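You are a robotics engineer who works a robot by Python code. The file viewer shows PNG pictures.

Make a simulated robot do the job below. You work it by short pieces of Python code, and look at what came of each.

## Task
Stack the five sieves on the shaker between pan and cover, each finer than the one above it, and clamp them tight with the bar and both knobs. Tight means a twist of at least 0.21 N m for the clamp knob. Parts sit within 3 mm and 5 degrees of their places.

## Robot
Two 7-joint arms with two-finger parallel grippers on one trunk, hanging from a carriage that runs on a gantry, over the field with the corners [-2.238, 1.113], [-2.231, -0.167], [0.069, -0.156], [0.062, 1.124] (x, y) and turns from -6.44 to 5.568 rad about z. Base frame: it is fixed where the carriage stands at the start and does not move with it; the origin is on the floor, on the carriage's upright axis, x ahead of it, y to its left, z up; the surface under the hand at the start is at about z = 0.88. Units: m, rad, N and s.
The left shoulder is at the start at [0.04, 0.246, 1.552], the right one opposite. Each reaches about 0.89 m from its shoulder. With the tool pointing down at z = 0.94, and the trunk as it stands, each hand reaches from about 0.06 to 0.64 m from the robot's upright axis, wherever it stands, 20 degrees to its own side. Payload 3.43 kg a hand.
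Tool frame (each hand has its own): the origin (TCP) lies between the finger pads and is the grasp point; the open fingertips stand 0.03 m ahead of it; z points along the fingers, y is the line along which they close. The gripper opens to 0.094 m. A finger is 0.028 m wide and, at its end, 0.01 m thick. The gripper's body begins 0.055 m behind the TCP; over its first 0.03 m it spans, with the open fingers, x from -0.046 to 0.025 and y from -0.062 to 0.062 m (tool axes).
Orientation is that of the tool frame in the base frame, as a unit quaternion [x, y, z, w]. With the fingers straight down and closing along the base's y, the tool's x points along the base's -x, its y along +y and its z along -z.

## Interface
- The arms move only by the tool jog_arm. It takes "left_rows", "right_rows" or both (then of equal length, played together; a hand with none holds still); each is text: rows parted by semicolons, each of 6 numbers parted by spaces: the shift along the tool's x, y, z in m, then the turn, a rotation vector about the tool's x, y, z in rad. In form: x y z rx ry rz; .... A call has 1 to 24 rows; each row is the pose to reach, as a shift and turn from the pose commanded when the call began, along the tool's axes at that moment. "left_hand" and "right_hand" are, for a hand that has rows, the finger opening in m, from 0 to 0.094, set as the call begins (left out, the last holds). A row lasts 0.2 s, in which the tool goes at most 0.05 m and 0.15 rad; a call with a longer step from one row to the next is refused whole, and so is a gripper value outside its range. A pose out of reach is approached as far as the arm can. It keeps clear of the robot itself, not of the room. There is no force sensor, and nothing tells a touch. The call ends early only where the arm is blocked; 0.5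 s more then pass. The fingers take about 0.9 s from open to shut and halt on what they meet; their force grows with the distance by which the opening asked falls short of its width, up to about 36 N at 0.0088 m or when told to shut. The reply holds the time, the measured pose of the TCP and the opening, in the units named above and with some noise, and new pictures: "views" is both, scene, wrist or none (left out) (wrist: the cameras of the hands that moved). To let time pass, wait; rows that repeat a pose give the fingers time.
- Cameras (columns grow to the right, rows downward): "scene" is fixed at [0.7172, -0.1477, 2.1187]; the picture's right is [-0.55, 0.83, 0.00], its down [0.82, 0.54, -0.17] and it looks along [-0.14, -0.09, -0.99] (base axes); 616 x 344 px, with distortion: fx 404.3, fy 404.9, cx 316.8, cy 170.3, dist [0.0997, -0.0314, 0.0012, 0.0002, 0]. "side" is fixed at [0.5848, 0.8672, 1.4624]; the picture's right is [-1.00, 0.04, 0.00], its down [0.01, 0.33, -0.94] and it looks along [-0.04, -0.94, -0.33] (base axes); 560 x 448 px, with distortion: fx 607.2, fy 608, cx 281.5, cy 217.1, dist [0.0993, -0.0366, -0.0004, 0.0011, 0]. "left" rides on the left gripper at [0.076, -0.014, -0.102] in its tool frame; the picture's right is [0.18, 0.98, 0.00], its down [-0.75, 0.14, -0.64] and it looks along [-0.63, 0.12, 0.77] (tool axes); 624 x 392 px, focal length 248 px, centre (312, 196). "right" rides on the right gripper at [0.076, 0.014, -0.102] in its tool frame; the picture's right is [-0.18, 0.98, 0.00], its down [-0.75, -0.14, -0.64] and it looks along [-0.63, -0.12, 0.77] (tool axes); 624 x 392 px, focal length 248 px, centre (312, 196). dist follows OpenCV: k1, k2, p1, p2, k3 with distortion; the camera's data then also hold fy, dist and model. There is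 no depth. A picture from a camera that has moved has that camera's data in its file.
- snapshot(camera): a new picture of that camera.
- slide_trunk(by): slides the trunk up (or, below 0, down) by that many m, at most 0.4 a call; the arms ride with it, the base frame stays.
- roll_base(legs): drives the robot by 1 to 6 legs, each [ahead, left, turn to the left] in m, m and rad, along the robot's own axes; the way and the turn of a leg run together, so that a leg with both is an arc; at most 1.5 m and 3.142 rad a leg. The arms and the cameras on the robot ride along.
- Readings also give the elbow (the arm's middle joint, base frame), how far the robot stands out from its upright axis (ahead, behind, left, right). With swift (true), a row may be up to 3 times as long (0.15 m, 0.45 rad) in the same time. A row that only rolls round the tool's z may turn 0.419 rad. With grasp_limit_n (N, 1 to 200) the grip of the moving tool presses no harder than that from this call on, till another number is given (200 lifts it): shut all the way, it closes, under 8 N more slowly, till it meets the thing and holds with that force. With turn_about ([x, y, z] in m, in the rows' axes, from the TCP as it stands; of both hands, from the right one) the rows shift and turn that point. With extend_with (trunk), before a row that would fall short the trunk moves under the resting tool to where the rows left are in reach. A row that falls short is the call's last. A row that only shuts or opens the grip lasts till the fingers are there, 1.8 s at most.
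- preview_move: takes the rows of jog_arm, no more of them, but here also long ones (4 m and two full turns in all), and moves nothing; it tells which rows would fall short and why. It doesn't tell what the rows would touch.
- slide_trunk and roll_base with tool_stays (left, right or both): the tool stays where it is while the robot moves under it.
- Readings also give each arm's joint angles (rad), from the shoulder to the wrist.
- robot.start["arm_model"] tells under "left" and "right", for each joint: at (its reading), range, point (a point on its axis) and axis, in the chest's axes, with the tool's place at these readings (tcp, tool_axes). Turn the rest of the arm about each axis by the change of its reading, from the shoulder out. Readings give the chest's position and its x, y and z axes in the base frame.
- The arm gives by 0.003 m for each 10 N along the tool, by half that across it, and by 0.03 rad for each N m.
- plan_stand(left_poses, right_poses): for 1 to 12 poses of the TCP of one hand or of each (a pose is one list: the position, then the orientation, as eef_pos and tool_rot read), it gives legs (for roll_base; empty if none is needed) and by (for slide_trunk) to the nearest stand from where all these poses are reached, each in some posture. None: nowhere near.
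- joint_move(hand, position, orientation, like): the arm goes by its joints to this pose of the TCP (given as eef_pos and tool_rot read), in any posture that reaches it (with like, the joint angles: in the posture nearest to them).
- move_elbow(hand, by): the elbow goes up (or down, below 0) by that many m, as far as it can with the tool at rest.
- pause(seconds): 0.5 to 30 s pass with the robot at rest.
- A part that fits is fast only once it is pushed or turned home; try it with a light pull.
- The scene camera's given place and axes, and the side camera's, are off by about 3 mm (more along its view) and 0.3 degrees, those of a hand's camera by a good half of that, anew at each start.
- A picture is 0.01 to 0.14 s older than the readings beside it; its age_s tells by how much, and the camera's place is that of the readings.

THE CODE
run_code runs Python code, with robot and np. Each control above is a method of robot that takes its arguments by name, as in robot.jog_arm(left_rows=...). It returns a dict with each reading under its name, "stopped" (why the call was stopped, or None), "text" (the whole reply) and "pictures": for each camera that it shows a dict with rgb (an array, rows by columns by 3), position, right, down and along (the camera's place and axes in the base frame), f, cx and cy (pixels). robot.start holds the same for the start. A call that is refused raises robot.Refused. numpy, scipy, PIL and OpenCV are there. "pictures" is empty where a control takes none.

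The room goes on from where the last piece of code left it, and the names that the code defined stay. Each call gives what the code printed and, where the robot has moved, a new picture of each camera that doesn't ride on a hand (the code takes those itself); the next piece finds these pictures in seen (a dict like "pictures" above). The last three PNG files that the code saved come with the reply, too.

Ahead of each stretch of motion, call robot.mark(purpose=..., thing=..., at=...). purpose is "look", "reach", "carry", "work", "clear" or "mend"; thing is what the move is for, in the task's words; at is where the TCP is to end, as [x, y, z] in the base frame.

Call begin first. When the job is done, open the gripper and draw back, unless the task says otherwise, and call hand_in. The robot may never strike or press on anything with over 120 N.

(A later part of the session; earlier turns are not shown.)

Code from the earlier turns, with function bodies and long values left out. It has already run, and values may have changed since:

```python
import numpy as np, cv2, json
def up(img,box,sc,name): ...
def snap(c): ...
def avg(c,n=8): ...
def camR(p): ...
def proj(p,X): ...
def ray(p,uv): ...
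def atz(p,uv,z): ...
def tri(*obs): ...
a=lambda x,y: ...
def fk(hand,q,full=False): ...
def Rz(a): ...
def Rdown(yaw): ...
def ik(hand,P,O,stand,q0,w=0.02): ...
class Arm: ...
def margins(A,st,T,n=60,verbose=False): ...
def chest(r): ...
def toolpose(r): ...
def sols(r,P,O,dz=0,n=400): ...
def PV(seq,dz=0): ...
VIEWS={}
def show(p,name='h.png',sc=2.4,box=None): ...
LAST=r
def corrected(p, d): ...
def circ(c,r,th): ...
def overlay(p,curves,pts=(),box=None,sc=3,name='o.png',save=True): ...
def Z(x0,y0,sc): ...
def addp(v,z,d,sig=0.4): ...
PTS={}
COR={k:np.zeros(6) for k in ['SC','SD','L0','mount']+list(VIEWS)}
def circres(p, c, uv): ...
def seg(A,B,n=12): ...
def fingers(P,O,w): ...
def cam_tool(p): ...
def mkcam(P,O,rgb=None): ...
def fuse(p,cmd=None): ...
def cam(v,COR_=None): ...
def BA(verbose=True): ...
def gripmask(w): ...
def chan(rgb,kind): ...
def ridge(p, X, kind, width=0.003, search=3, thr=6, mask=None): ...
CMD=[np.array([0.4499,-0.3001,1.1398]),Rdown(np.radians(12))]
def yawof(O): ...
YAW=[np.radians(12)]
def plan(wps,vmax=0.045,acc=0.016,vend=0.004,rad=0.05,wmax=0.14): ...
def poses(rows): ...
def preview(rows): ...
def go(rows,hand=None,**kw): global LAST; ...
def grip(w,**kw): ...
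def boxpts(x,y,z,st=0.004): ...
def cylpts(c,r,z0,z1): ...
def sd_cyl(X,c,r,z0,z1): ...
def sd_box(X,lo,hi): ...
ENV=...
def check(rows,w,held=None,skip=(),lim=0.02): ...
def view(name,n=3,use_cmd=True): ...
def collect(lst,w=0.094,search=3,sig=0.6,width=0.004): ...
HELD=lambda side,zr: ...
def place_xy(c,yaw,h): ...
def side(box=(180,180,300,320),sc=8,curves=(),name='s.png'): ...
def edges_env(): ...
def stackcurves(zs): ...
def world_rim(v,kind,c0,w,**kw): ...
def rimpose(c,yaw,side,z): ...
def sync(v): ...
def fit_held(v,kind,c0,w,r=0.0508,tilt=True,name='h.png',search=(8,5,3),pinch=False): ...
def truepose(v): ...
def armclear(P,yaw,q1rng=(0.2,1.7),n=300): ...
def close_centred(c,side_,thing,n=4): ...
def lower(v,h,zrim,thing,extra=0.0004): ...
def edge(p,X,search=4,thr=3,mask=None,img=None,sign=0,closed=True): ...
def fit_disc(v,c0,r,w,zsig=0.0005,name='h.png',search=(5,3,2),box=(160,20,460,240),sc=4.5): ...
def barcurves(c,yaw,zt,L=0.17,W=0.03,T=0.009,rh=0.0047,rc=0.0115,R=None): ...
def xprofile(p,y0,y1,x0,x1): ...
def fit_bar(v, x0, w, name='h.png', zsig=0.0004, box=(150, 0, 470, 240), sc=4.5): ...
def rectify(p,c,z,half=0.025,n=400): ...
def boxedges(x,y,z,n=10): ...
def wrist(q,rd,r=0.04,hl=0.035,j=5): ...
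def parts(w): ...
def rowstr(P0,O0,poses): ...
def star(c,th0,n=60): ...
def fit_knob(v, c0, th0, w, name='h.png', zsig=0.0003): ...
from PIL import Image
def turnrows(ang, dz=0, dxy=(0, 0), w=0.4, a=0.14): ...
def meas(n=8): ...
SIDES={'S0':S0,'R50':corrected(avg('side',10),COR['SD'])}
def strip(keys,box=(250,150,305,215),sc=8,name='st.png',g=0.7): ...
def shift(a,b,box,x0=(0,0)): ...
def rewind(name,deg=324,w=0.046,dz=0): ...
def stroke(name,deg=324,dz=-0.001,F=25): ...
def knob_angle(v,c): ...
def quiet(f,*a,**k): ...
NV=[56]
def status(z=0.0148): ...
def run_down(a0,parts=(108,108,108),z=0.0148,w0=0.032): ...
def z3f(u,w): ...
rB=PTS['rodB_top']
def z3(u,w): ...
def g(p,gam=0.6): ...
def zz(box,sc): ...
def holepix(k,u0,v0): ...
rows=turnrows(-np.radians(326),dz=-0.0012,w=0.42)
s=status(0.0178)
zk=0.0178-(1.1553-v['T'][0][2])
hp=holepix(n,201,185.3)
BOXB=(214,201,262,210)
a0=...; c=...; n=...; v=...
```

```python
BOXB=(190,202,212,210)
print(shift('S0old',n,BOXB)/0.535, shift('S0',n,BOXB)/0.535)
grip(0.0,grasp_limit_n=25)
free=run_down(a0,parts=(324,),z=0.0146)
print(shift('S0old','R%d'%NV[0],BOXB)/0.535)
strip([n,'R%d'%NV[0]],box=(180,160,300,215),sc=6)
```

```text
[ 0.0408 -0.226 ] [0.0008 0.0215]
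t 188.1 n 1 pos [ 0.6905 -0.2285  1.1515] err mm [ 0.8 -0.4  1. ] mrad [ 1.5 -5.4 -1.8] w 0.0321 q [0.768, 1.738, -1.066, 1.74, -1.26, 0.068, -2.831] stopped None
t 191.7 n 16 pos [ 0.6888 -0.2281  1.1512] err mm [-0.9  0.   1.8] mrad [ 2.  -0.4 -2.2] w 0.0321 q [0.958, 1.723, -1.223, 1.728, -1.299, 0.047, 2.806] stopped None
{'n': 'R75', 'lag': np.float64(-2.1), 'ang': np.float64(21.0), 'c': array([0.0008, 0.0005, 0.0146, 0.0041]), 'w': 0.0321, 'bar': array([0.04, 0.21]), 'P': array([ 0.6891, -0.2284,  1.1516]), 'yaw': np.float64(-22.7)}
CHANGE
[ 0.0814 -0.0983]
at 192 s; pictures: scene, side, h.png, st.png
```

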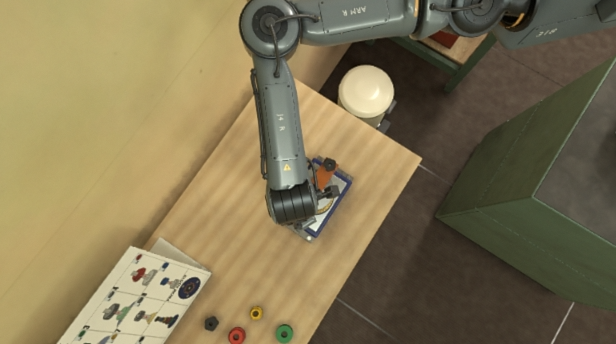

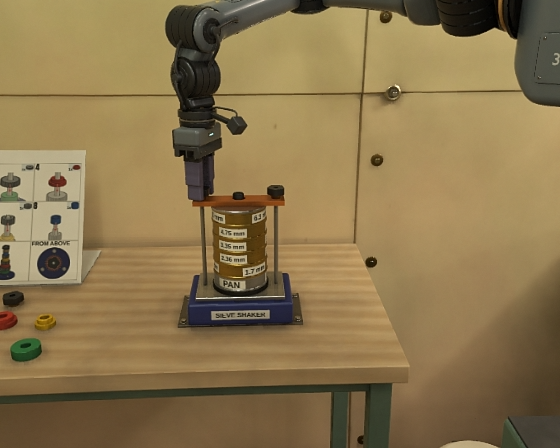

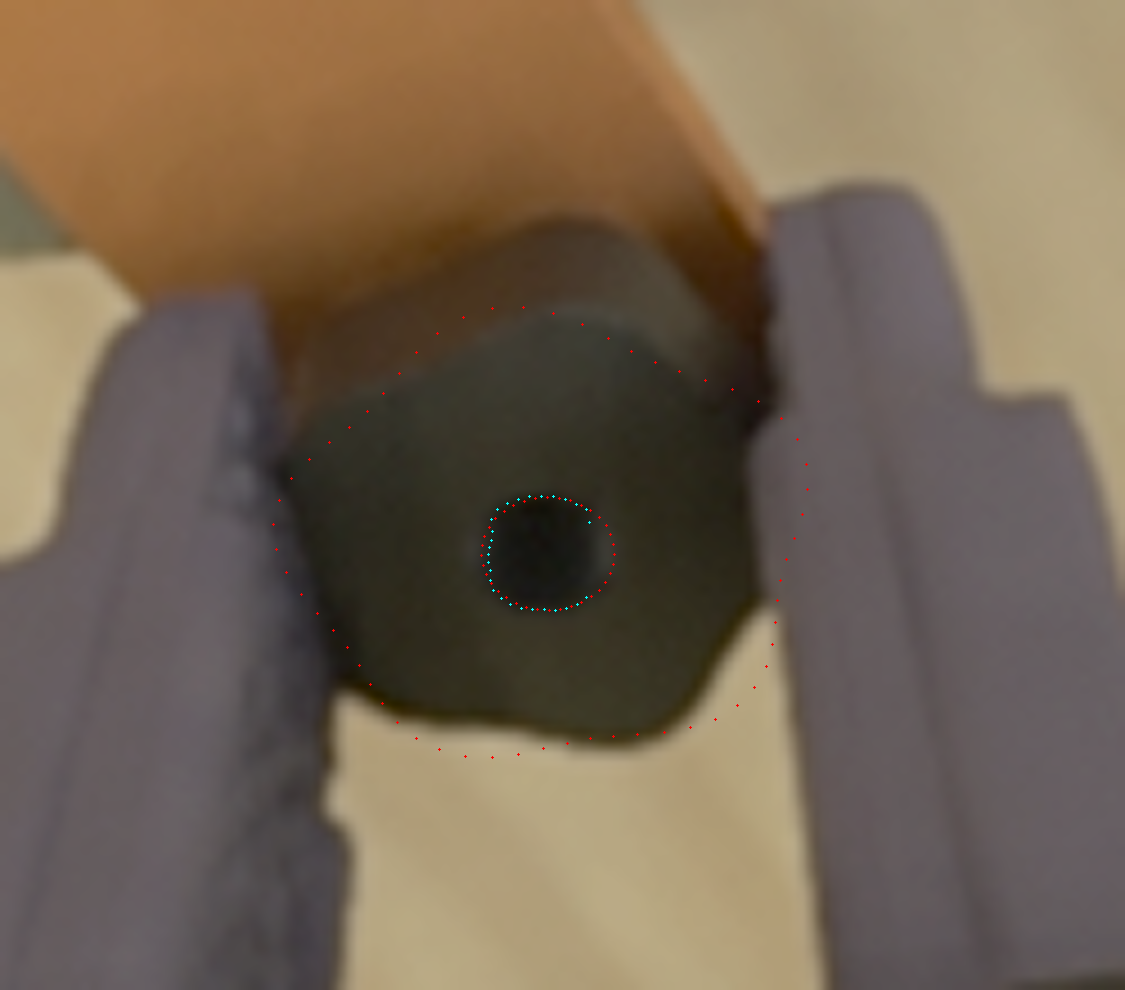

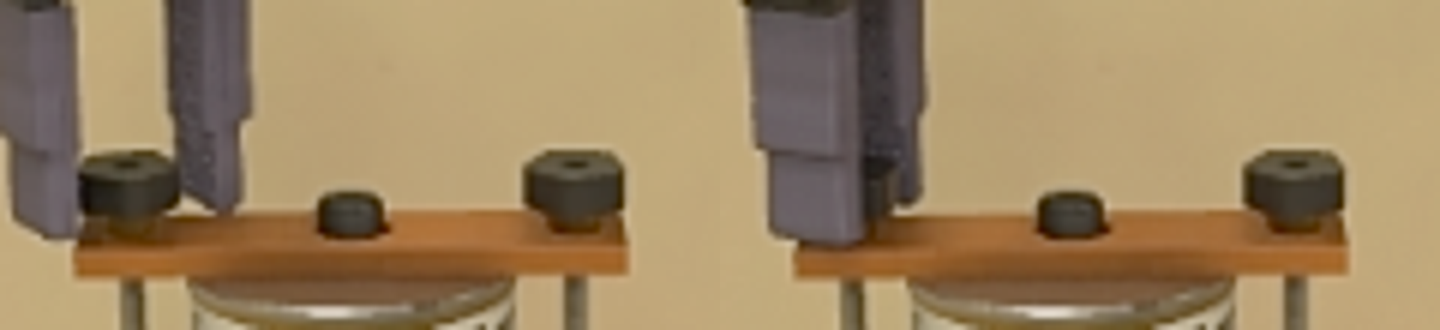

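```python
NV[0]+=1; n='R%d'%NV[0]; v=rewind(n,deg=249)
c=quiet(fit_knob,n,[0,0,0.0146],0,0.04); a0=knob_angle(n,c); print(c,a0,'bar',shift('S0old',n,BOXB)/0.535)
grip(0.0,grasp_limit_n=25)
def tighten(a0,parts,z=0.0146):
    w0=LAST['right_gripper_width']
    for d in parts:
        go(turnrows(-np.radians(d),dz=-0.00125*d/360,w=0.14,a=0.07)); s=status(z)
        if s['lag']>11 or abs((s['ang']-a0+36)%72-36)>4.5 or abs(s['w']-w0)>0.0004: print('RESISTS'); return True
    return False
tighten(a0,(45,30,30,30))
strip([n,'R%d'%NV[0]],box=(180,160,300,235),sc=6)
```

```text
t 192.4 n 1 pos [ 0.6908 -0.2293  1.1494] err mm [ 1.1 -1.2 -0. ] mrad [ 2.  -0.4 -6.1] w 0.0462 q [0.956, 1.724, -1.227, 1.728, -1.293, 0.049, 2.806] stopped None
t 195.4 n 13 pos [ 0.6889 -0.2279  1.1495] err mm [-0.8  0.2  0.1] mrad [-1.8 -0.8  2.3] w 0.0462 q [0.827, 1.728, -1.119, 1.735, -1.274, 0.056, -1.532] stopped None
[ 0.689  -0.2277  1.1501] 226.28112661460747
[ 0.0006 -0.0008  0.0146  0.0039] 51.5 bar [0.0373 0.0314]
t 196.7 n 1 pos [ 0.6893 -0.2268  1.1494] err mm [-0.4  1.3 -0. ] mrad [-4.5  0.3 -0.3] w 0.032 q [0.827, 1.728, -1.119, 1.737, -1.272, 0.056, -1.527] stopped None
t 198.4 n 7 pos [ 0.6892 -0.2265  1.1492] err mm [-0.5  1.6 -0.1] mrad [-2.   2.   1.6] w 0.032 q [0.885, 1.723, -1.162, 1.733, -1.29, 0.051, -0.749] stopped None
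{'n': 'R77', 'lag': np.float64(1.3), 'ang': np.float64(53.0), 'c': array([ 0.0003, -0.0002,  0.0146,  0.0039]), 'w': 0.032, 'bar': array([0.13, 0.25]), 'P': array([ 0.6881, -0.227 ,  1.1495]), 'yaw': np.float64(181.3)}
t 199.9 n 5 pos [ 0.6893 -0.2263  1.1491] err mm [-0.4  1.8 -0.1] mrad [-1.9  0.5  0.1] w 0.032 q [0.887, 1.721, -1.164, 1.73, -1.292, 0.052, -0.225] stopped None
{'n': 'R78', 'lag': np.float64(-0.5), 'ang': np.float64(53.0), 'c': array([ 0.0003, -0.0001,  0.0146,  0.004 ]), 'w': 0.032, 'bar': array([0.01, 0.37]), 'P': array([ 0.6888, -0.2272,  1.1495]), 'yaw': np.float64(151.3)}
t 201.2 n 5 pos [ 0.6895 -0.2279  1.1498] err mm [-0.2  0.2  0.7] mrad [ 1.   1.7 -1.8] w 0.032 q [0.89, 1.723, -1.166, 1.73, -1.29, 0.054, 0.297] stopped None
{'n': 'R79', 'lag': np.float64(-0.7), 'ang': np.float64(54.5), 'c': array([ 0.0003, -0.    ,  0.0146,  0.0039]), 'w': 0.032, 'bar': array([0.02, 0.47]), 'P': array([ 0.6895, -0.2277,  1.1497]), 'yaw': np.float64(121.3)}
t 202.5 n 5 pos [ 0.6897 -0.2278  1.1497] err mm [0.  0.3 0.8] mrad [2.8 2.9 0.3] w 0.032 q [0.894, 1.723, -1.171, 1.73, -1.286, 0.056, 0.817] stopped None
{'n': 'R80', 'lag': np.float64(1.0), 'ang': np.float64(52.0), 'c': array([ 0.0003, -0.    ,  0.0146,  0.0038]), 'w': 0.032, 'bar': array([0.06, 0.57]), 'P': array([ 0.6889, -0.228 ,  1.1494]), 'yaw': np.float64(91.3)}
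at 203 s; pictures: scene, side, h.png, st.png
```

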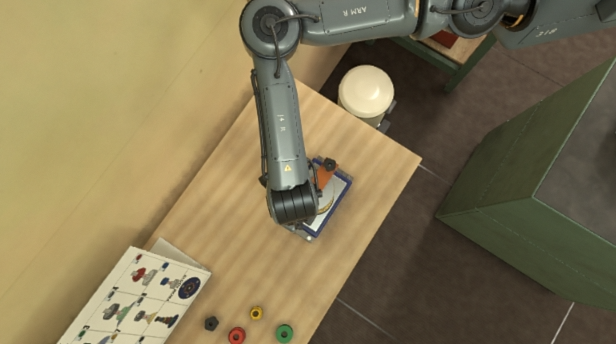

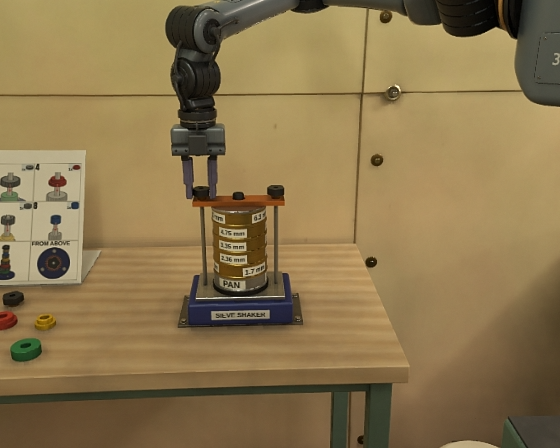

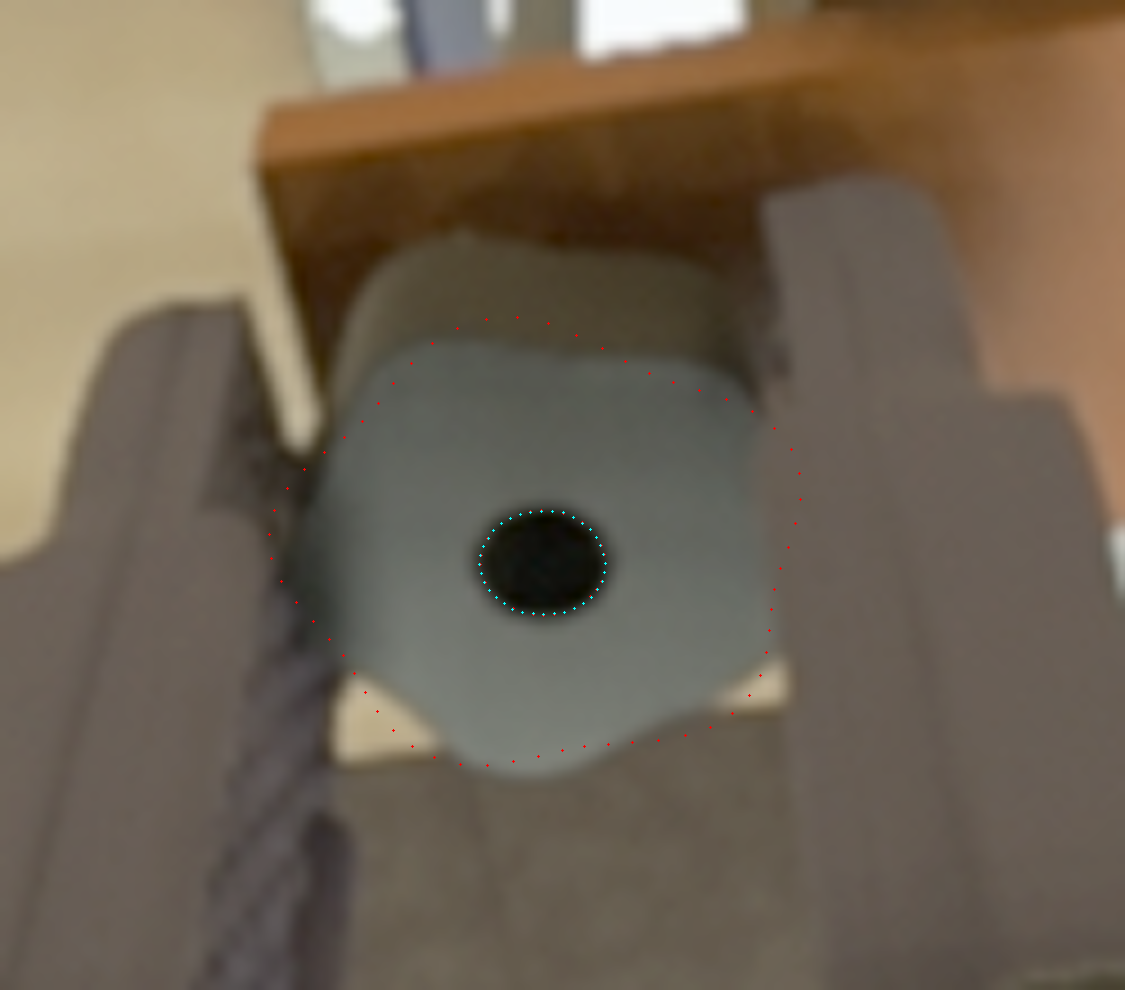

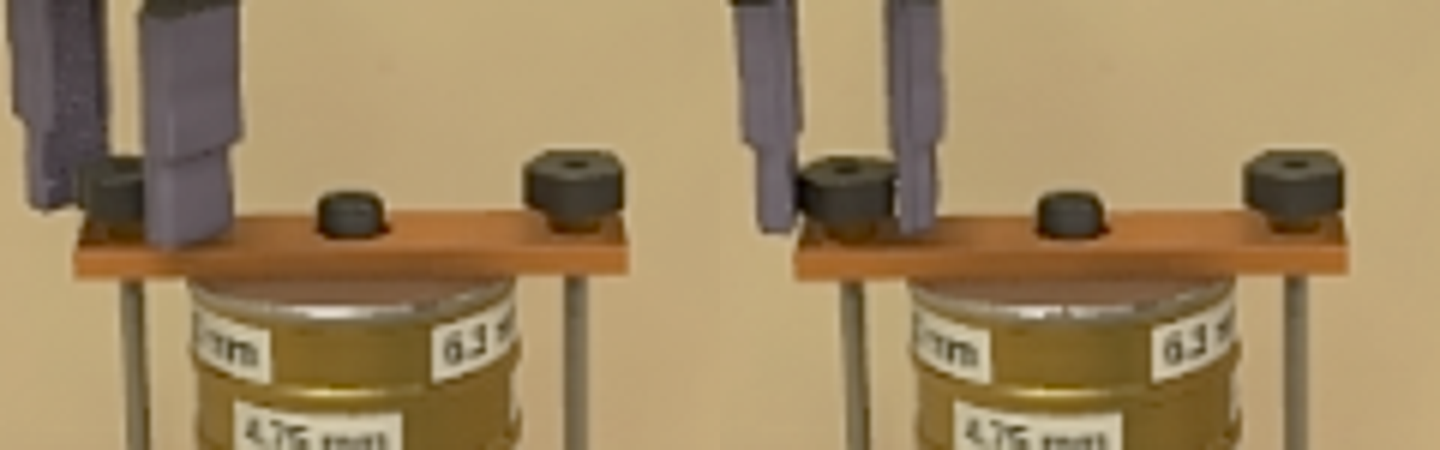

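```python
def stackshift(a,b):
    for nm,bx in dict(barB=(190,202,212,210),barA=(268,201,288,210),covknob=(230,189,247,201),knobA=(265,183,287,199),cover=(210,207,268,216),s5=(210,214,268,226),s4=(210,226,268,240),s3=(210,240,268,252),s2=(210,252,268,264),s1=(210,264,268,278),pan=(210,278,268,292),base=(195,300,290,322)).items():
        print(nm,(shift(a,b,bx)/0.535).round(2),end='; ')
    print()
SIDES['R80']=corrected(avg('side',12),COR['SD'])
stackshift('R74','R80'); stackshift('R76','R80')
strip(['R74','R80'],box=(185,175,295,305),sc=7)
```

```text
barB [0.06 0.56]; barA [-0.01 -0.12]; covknob [0.01 0.1 ]; knobA [ 0.05 -0.05]; cover [-0.13 -0.02]; s5 [-0.03  0.05]; s4 [0.06 0.13]; s3 [0.03 0.06]; s2 [0.04 0.05]; s1 [-0.02  0.03]; pan [0.01 0.03]; base [-0. -0.]; 
barB [0.04 0.32]; barA [ 0.   -0.07]; covknob [-0.04  0.07]; knobA [ 0.04 -0.04]; cover [-0.15  0.  ]; s5 [-0.06  0.07]; s4 [0.05 0.08]; s3 [0.03 0.06]; s2 [0.03 0.04]; s1 [-0.    0.01]; pan [0.01 0.03]; base [ 0. -0.];
at 203 s; pictures: st.png
```

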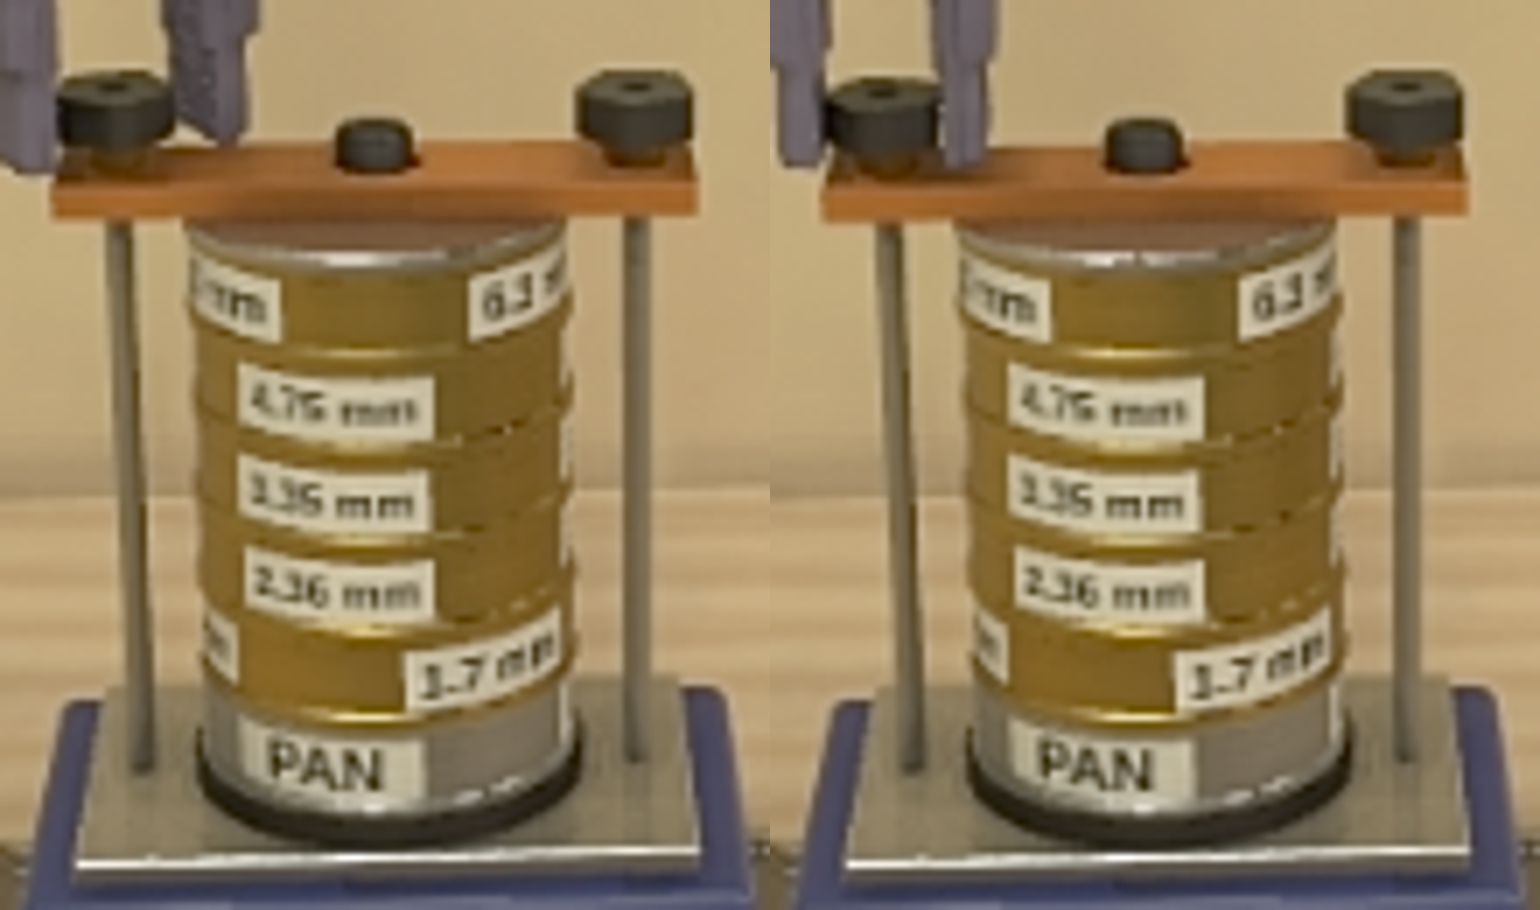

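```python
tighten(53,(40,40,38))
stackshift('R74','R%d'%NV[0])
```

```text
t 204.1 n 6 pos [ 0.6899 -0.228   1.1496] err mm [0.2 0.1 0.8] mrad [ 8.  -2.8  2.8] w 0.032 q [1.014, 1.721, -1.279, 1.73, -1.293, 0.038, 1.506] stopped None
{'n': 'R81', 'lag': np.float64(2.3), 'ang': np.float64(53.5), 'c': array([0.0002, 0.0001, 0.0146, 0.0039]), 'w': 0.032, 'bar': array([0.05, 0.87]), 'P': array([ 0.6892, -0.2274,  1.1494]), 'yaw': np.float64(51.3)}
t 205.6 n 6 pos [ 0.69   -0.2282  1.1495] err mm [ 0.3 -0.1  0.8] mrad [ 0.4 -4.  -0.5] w 0.032 q [1.012, 1.717, -1.278, 1.728, -1.299, 0.037, 2.21] stopped None
{'n': 'R82', 'lag': np.float64(0.5), 'ang': np.float64(50.5), 'c': array([0.0002, 0.0001, 0.0146, 0.004 ]), 'w': 0.032, 'bar': array([0.17, 0.83]), 'P': array([ 0.6899, -0.2281,  1.1496]), 'yaw': np.float64(11.3)}
t 207.1 n 6 pos [ 0.69   -0.2284  1.1494] err mm [ 0.3 -0.3  0.9] mrad [ 1.9 -0.5  6.4] w 0.032 q [1.012, 1.716, -1.276, 1.726, -1.3, 0.037, 2.866] stopped None
{'n': 'R83', 'lag': np.float64(5.8), 'ang': np.float64(51.5), 'c': array([ 0.0002, -0.0001,  0.0146,  0.004 ]), 'w': 0.032, 'bar': array([0.11, 1.11]), 'P': array([ 0.6899, -0.2275,  1.1494]), 'yaw': np.float64(-26.7)}
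barB [0.12 1.1 ]; barA [ 0.   -0.12]; covknob [-0.05  0.34]; knobA [ 0.05 -0.06]; cover [-0.22  0.22]; s5 [-0.05  0.19]; s4 [0.08 0.27]; s3 [0.05 0.17]; s2 [0.07 0.13]; s1 [0.   0.07]; pan [0.02 0.05]; base [-0. -0.];
at 207 s; pictures: scene, side, h.png
```

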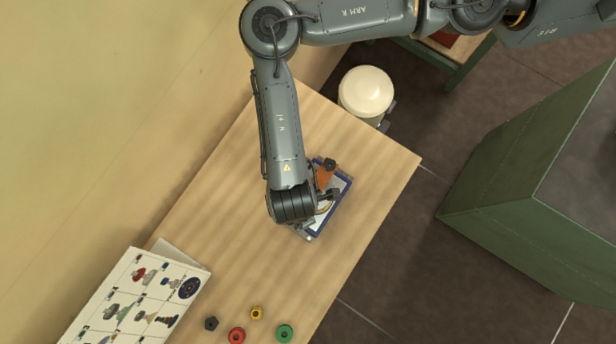

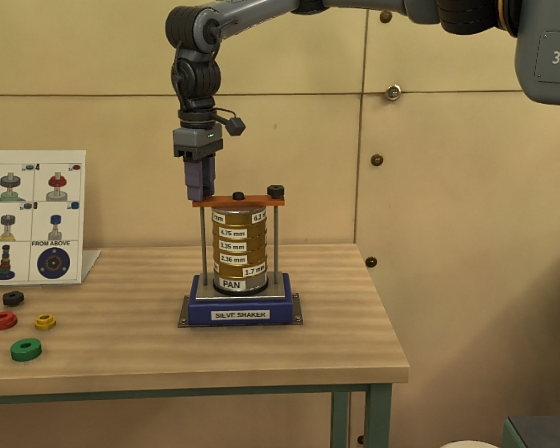

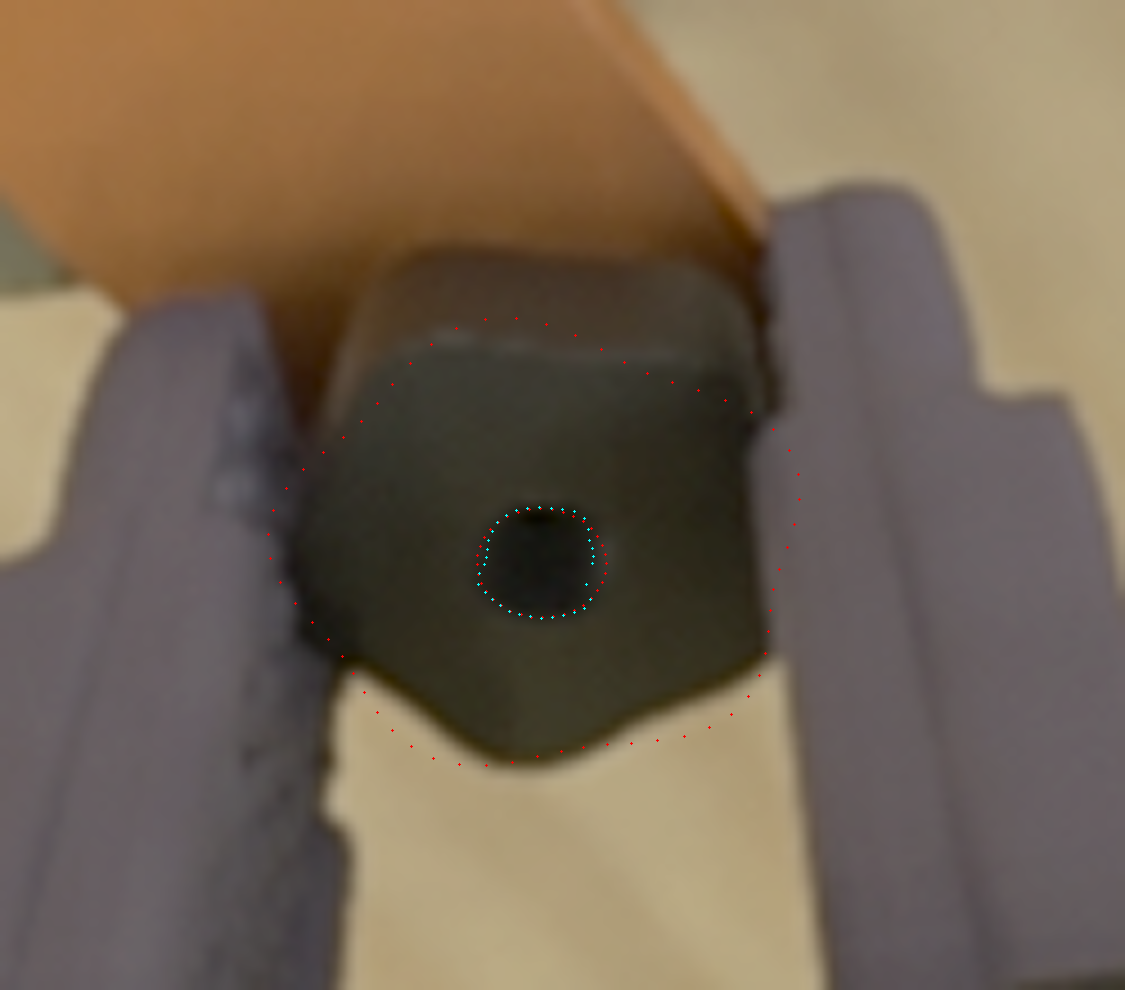

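```python
LAGS=[('B',a,l) for a,l in((45,1.6),(75,0.1),(105,-1.8),(135,0.3),(175,2.8),(215,-0.5),(253,6.4))]
YB_rel=(np.degrees(YAW[0]),52.0)
rA=PTS['rodA_top']; c=CMD[0]; y0=np.degrees(YAW[0]); YA=314.2
tA=(0.5505,-0.2277)
ENV['knobA']=lambda X:np.maximum(np.hypot(X[:,0]-rA[0],X[:,1]-rA[1])-0.0168,X[:,2]-1.134)
ENV['knobB']=lambda X:np.maximum(np.hypot(X[:,0]-rB[0],X[:,1]-rB[1])-0.0168,X[:,2]-1.134)
wps=[(c[0],c[1],1.180,y0+75,0.012),(tA[0],tA[1],1.180,YA-65,0.012),(tA[0],tA[1],1.1485,YA)]
rows=plan(wps,wmax=0.42,acc=0.018); check(rows,0.048); print(np.c_[rows[:,:3].round(4),np.degrees(rows[:,3]).round()]); print(np.abs(np.diff(rows[:,3])).max()); print(preview(rows))
```

```text
17 rows; ['fingers-rodA 18.9mm @16.0', 'fingers-stack 14.5mm @17.0', 'fingers-bar 5.5mm @17.0', 'fingers-knobA 5.6mm @13.5', 'fingers-knobB 7.1mm @2.9']
[[  0.6897  -0.2281   1.1512 -20.    ]
 [  0.6897  -0.2281   1.1579  -4.    ]
 [  0.6897  -0.2281   1.1678  19.    ]
 [  0.6872  -0.2281   1.1764  43.    ]
 [  0.6765  -0.2281   1.18    67.    ]
 [  0.6599  -0.228    1.18    91.    ]
 [  0.6432  -0.228    1.18   115.    ]
 [  0.6266  -0.2279   1.18   139.    ]
 [  0.6099  -0.2279   1.18   163.    ]
 [  0.5932  -0.2278   1.18   188.    ]
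 [  0.5766  -0.2278   1.18   212.    ]
 [  0.5601  -0.2277   1.1799 236.    ]
 [  0.5516  -0.2277   1.1742 260.    ]
 [  0.5505  -0.2277   1.1642 282.    ]
 [  0.5505  -0.2277   1.1562 298.    ]
 [  0.5505  -0.2277   1.1509 309.    ]
 [  0.5505  -0.2277   1.1485 314.    ]]
0.4196390399312616
every row is in reach
at 207 s; pictures: scene, side
```

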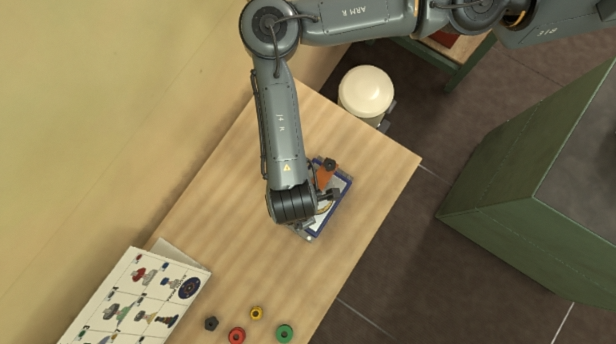

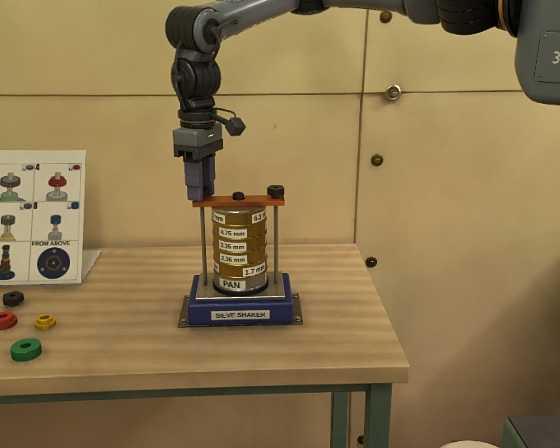

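```python
wps=[(c[0],c[1],1.184,y0+80,0.012),(tA[0],tA[1],1.184,YA-80,0.012),(tA[0],tA[1],1.1485,YA)]
rows=plan(wps,wmax=0.42,acc=0.018); check(rows,0.052); print(preview(rows))
robot.mark(purpose='clear',thing='second clamp knob',at=[float(c[0]),float(c[1]),1.184])
grip(0.052)
robot.mark(purpose='reach',thing='clamp knob',at=[0.5495,-0.2284,1.149])
go(rows,swift=True)
NV[0]+=1; n='R%d'%NV[0]; v=view(n,use_cmd=False); SIDES[n]=corrected(avg('side',10),COR['SD']); print(n,v['T'][0])
ck=fit_knob(n,[0,0,0.0148],np.pi/2,0.04); a0=knob_angle(n,ck); print(ck,a0)
stackshift('R74',n)
```

```text
17 rows; ['fingers-stack 14.5mm @17.0', 'fingers-bar 5.5mm @17.0', 'fingers-knobA 8.0mm @16.0', 'fingers-knobB 9.1mm @2.9']
every row is in reach
t 208.1 n 1 pos [ 0.6894 -0.2278  1.1492] err mm [-0.3  0.3  0.7] mrad [ 1.5 -2.4  2.1] w 0.052 q [1.011, 1.716, -1.276, 1.726, -1.3, 0.037, 2.871] stopped None
t 212.0 n 17 pos [ 0.5509 -0.2282  1.1482] err mm [ 0.4 -0.5 -0.3] mrad [ 0.3 -4.5  9. ] w 0.052 q [0.475, 2.058, -1.096, 2.281, -0.869, -0.007, -2.768] stopped None
R84 [ 0.5506 -0.228   1.1484]
knob hole in tool [-0.0001 -0.0013  0.0148  0.004 ] 36
[-0.0001 -0.0013  0.0148  0.004 ] 51.0
barB [0.06 1.03]; barA [-0.01 -0.14]; covknob [0.03 0.38]; knobA [ 0.38 -0.05]; cover [-0.22  0.16]; s5 [-0.05  0.19]; s4 [0.07 0.26]; s3 [0.04 0.16]; s2 [0.06 0.13]; s1 [0.   0.05]; pan [0.02 0.05]; base [-0. -0.];
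at 212 s; pictures: scene, side, h.png
```

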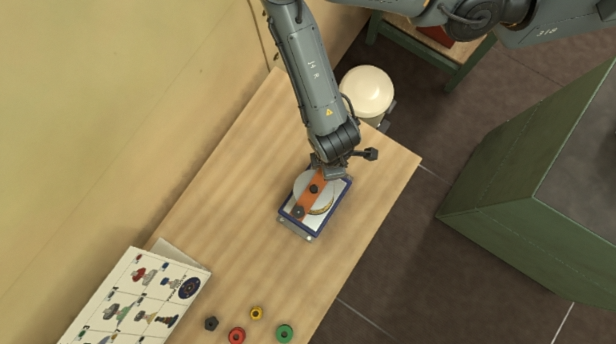

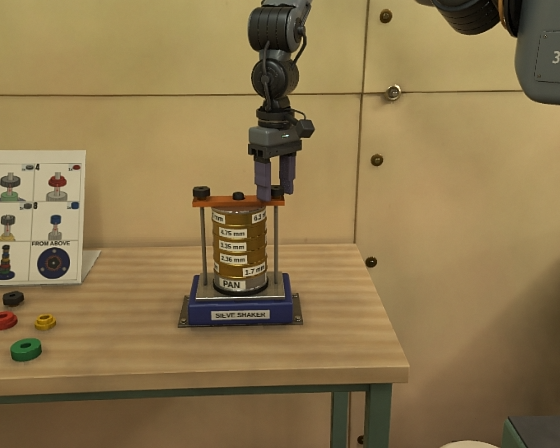

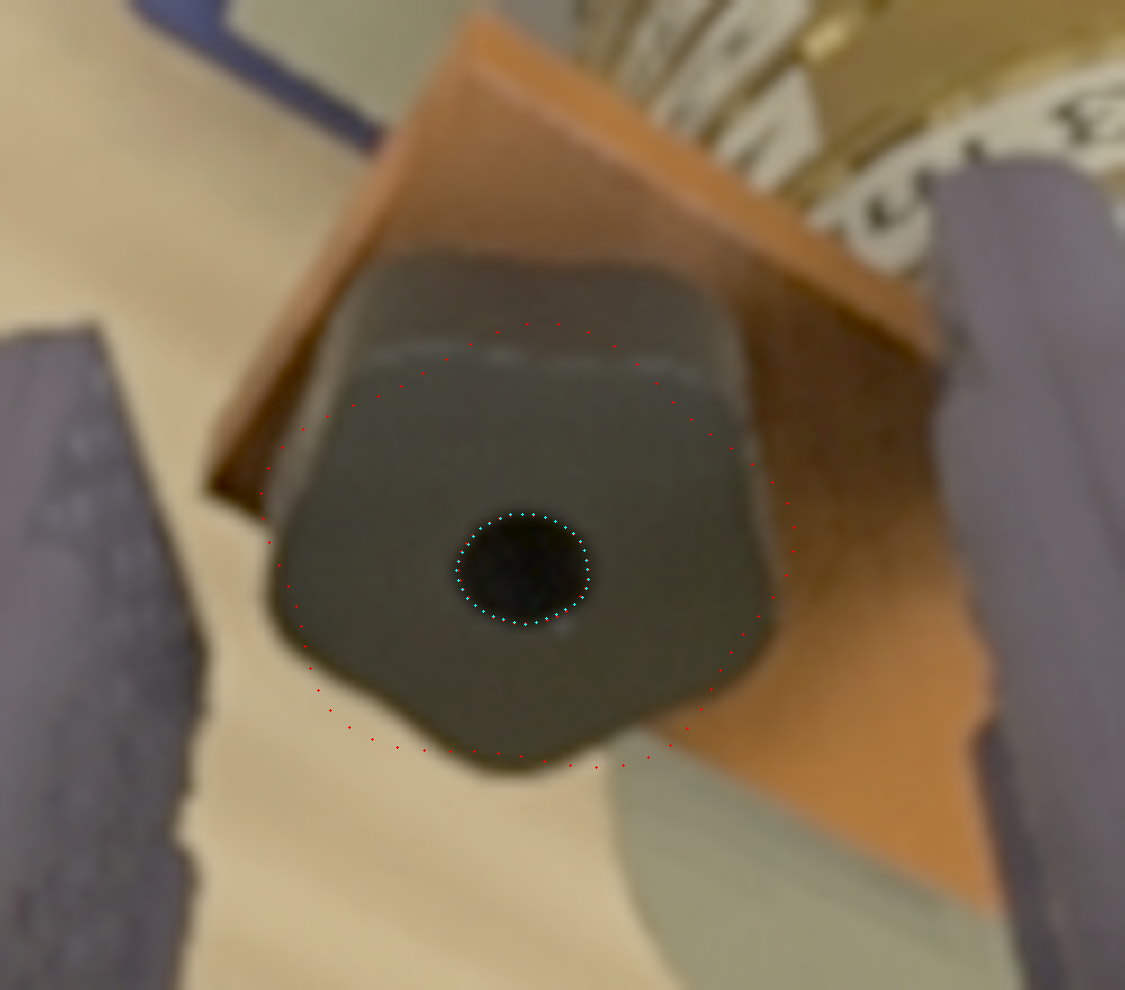

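```python
def tighten(a0,parts,who,z=0.0148,lim=12):
    w0=LAST['right_gripper_width']
    for d in parts:
        go(turnrows(-np.radians(d),dz=-0.00125*d/360,w=0.3,a=0.1),swift=True); s=status(z); TOT[who]+=d; LAGS.append((who,TOT[who],s['lag']))
        if s['lag']>lim or abs((s['ang']-a0+36)%72-36)>5 or abs(s['w']-w0)>0.0004: print('RESISTS'); return True
    return False
TOT={'A':0,'B':253}
robot.mark(purpose='work',thing='clamp knob',at=[0.5495,-0.2284,1.148])
grip(0.0,grasp_limit_n=25)
tighten(51.5,(108,72,72,72),'A')
stackshift('R74','R%d'%NV[0])
```

```text
t 214.0 n 1 pos [ 0.5497 -0.2283  1.1493] err mm [-0.8 -0.6  0.8] mrad [-1.8  0.8 -1.8] w 0.0322 q [0.475, 2.058, -1.096, 2.281, -0.873, -0.005, -2.759] stopped None
t 216.5 n 9 pos [ 0.5503 -0.2281  1.1492] err mm [-0.2 -0.4  1.1] mrad [-4.3  1.   0.7] w 0.0309 q [0.588, 2.03, -1.152, 2.276, -0.948, -0.016, -0.887] stopped None
{'n': 'R85', 'lag': np.float64(0.2), 'ang': np.float64(34.5), 'c': array([-0.0017, -0.0003,  0.0148,  0.004 ]), 'w': 0.0309, 'bar': array([0.06, 1.02]), 'P': array([ 0.5496, -0.2286,  1.1494]), 'yaw': np.float64(206.2)}
RESISTS
barB [0.06 1.  ]; barA [ 0.16 -0.05]; covknob [0.09 0.53]; knobA [-7.93 -4.87]; cover [-0.15  0.32]; s5 [-0.07  0.23]; s4 [0.06 0.34]; s3 [0.03 0.22]; s2 [0.05 0.17]; s1 [-0.01  0.1 ]; pan [0.01 0.07]; base [-0. -0.];
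at 217 s; pictures: scene, side, h.png
```

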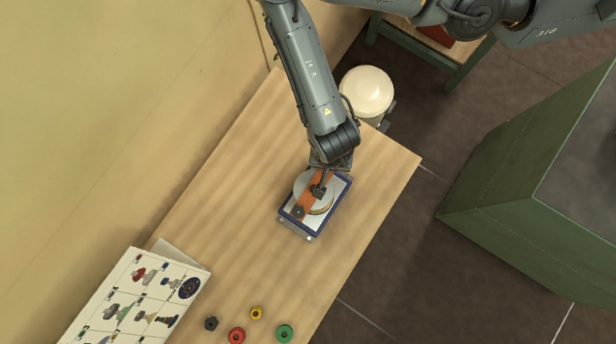

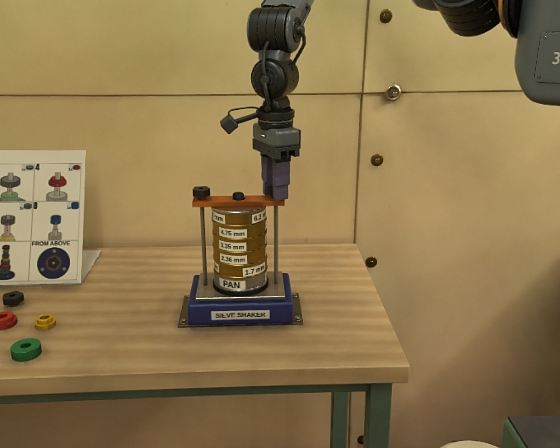

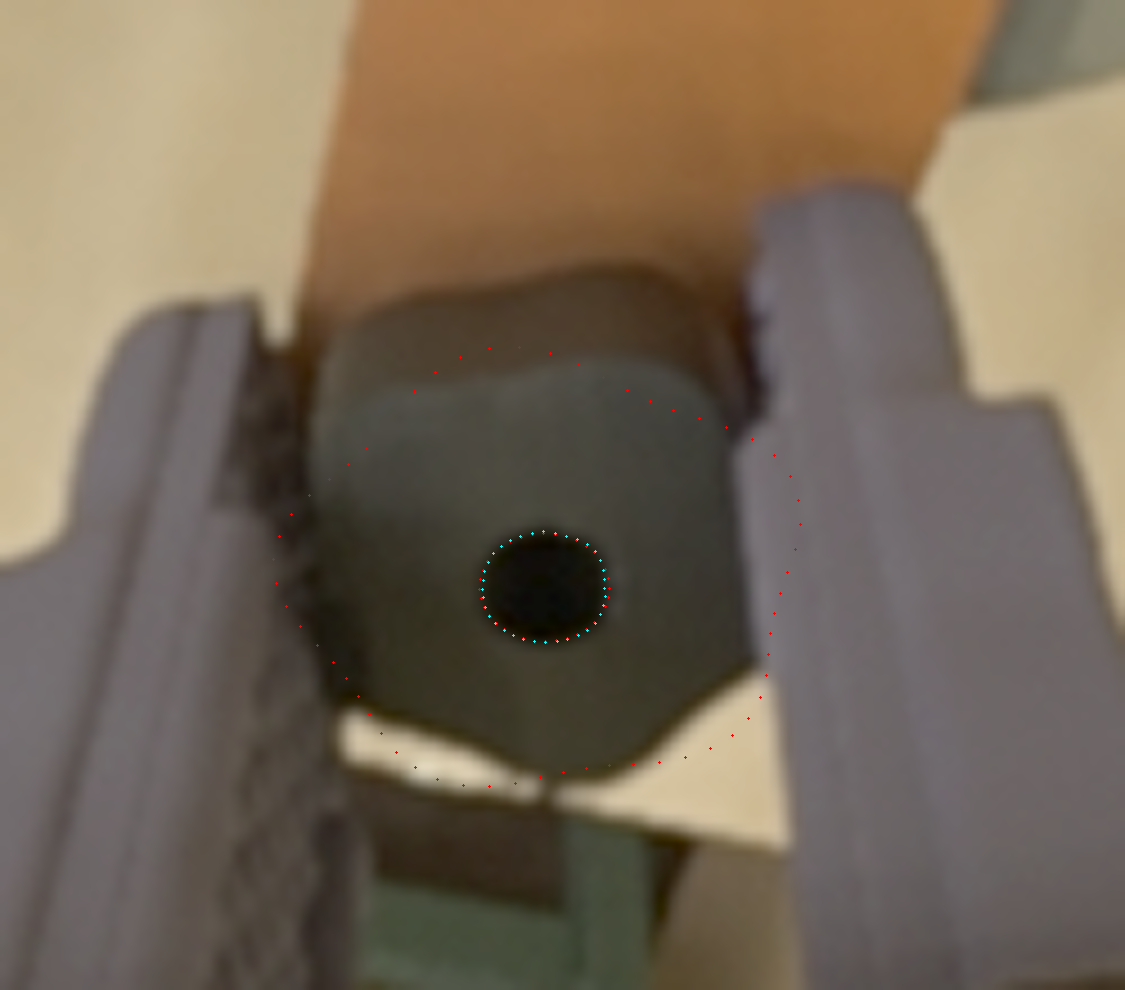

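```python
TOT['A']-=17
SIDES['R85']=corrected(avg('side',10),COR['SD'])
go(turnrows(-np.radians(36),dz=-0.0001,w=0.14,a=0.07)); s=status(0.0148); SIDES[s['n']]=corrected(avg('side',10),COR['SD'])
stackshift('R85',s['n'])
def hstrip(keys,name='hs.png',box=(262,112,362,205),sc=5):
    ims=[Image.fromarray((255*(VIEWS[k]['rgb']/255.)**0.55).astype(np.uint8)).crop(box).resize(((box[2]-box[0])*sc,(box[3]-box[1])*sc),Image.BICUBIC) for k in keys]
    Image.fromarray(np.hstack([np.array(i) for i in ims])).save(name)
hstrip(['R61','R85',s['n']])
```

```text
t 218.0 n 6 pos [ 0.5503 -0.2286  1.1491] err mm [-0.2 -0.9  1.1] mrad [-4.2 -1.7 10.9] w 0.0309 q [0.644, 2.019, -1.185, 2.274, -0.976, -0.024, -0.276] stopped None
{'n': 'R86', 'lag': np.float64(9.9), 'ang': np.float64(35.0), 'c': array([-0.0017, -0.0001,  0.0148,  0.0042]), 'w': 0.0309, 'bar': array([0.05, 0.99]), 'P': array([ 0.5496, -0.2285,  1.149 ]), 'yaw': np.float64(170.2)}
barB [-0.03 -0.02]; barA [-0.05  0.19]; covknob [-0.02  0.01]; knobA [21.02 13.69]; cover [0.03 0.02]; s5 [0.04 0.05]; s4 [-0.02  0.03]; s3 [-0.01  0.01]; s2 [-0.03  0.01]; s1 [0.01 0.03]; pan [-0.02  0.01]; base [0. 0.];
at 218 s; pictures: scene, side, h.png, hs.png
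```

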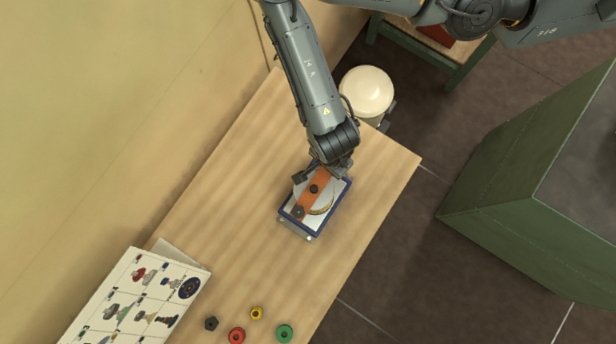

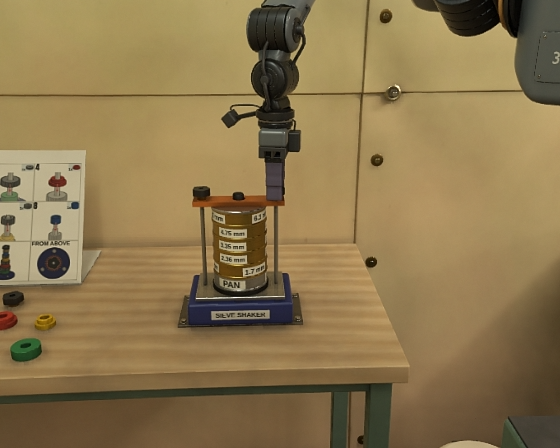

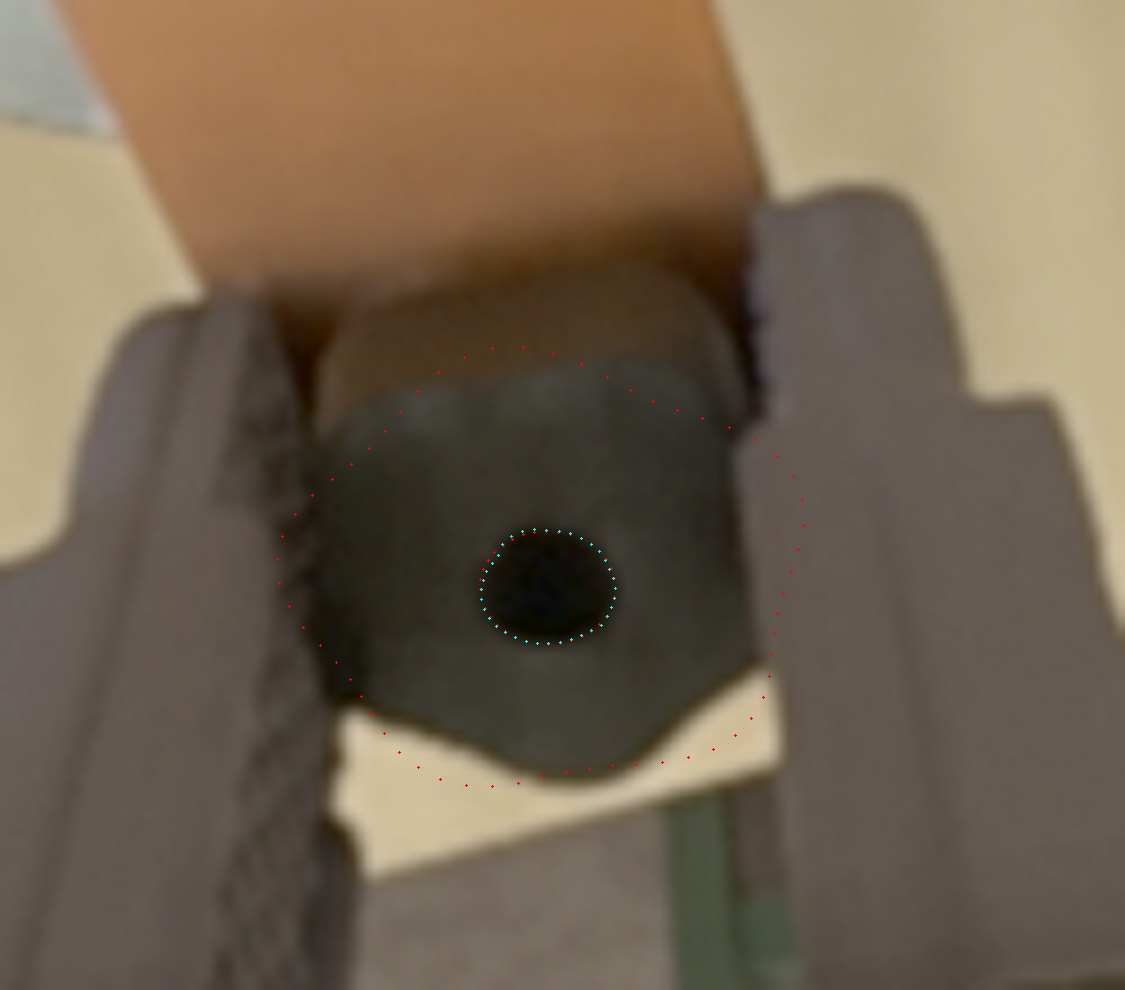

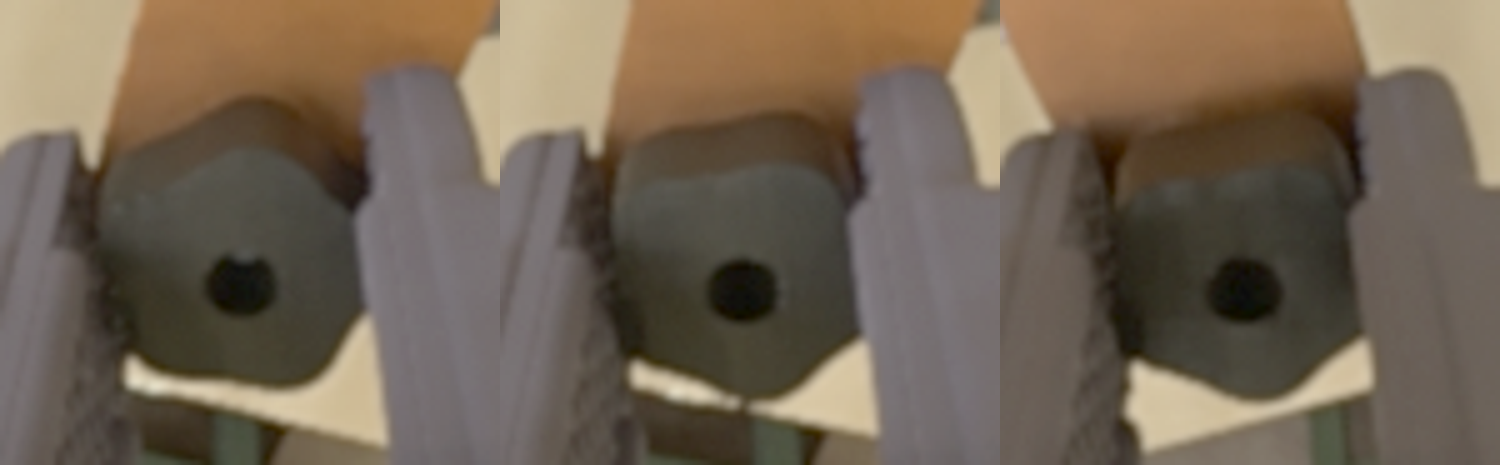

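```python
TOT['A']+=36; LAGS.append(('A',TOT['A'],s['lag']))
def tighten(a0,parts,who,z=0.0148,lim=14):
    w0=LAST['right_gripper_width']
    for d in parts:
        go(turnrows(-np.radians(d),dz=-0.00125*d/360,w=0.14,a=0.07)); s=status(z); TOT[who]+=d; LAGS.append((who,TOT[who],s['lag']))
        if s['lag']>lim or abs((s['ang']-a0+36)%72-36)>5 or abs(s['w']-w0)>0.0004: print('RESISTS'); return True
    return False
tighten(35,(36,36),'A')
stackshift('R85','R%d'%NV[0]); hstrip(['R86','R%d'%(NV[0]-1),'R%d'%NV[0]])
```

```text
t 219.4 n 6 pos [ 0.5496 -0.2293  1.1482] err mm [-0.9 -1.6  0.3] mrad [-3.7  1.6 17.9] w 0.0307 q [0.667, 2.018, -1.203, 2.272, -0.988, -0.024, 0.34] stopped None
{'n': 'R87', 'lag': np.float64(17.3), 'ang': np.float64(36.5), 'c': array([-0.0017, -0.0002,  0.0148,  0.0041]), 'w': 0.0307, 'bar': array([0.01, 0.98]), 'P': array([ 0.5496, -0.2289,  1.1486]), 'yaw': np.float64(134.2)}
RESISTS
barB [-0.05 -0.03]; barA [-0.18  0.41]; covknob [-0.02  0.01]; knobA [ 1.42 -6.83]; cover [0.13 0.02]; s5 [0.04 0.07]; s4 [-0.05  0.05]; s3 [-0.04  0.02]; s2 [-0.06  0.03]; s1 [0.02 0.03]; pan [-0.01  0.01]; base [-0.  0.];
at 219 s; pictures: scene, side, h.png, hs.png
```

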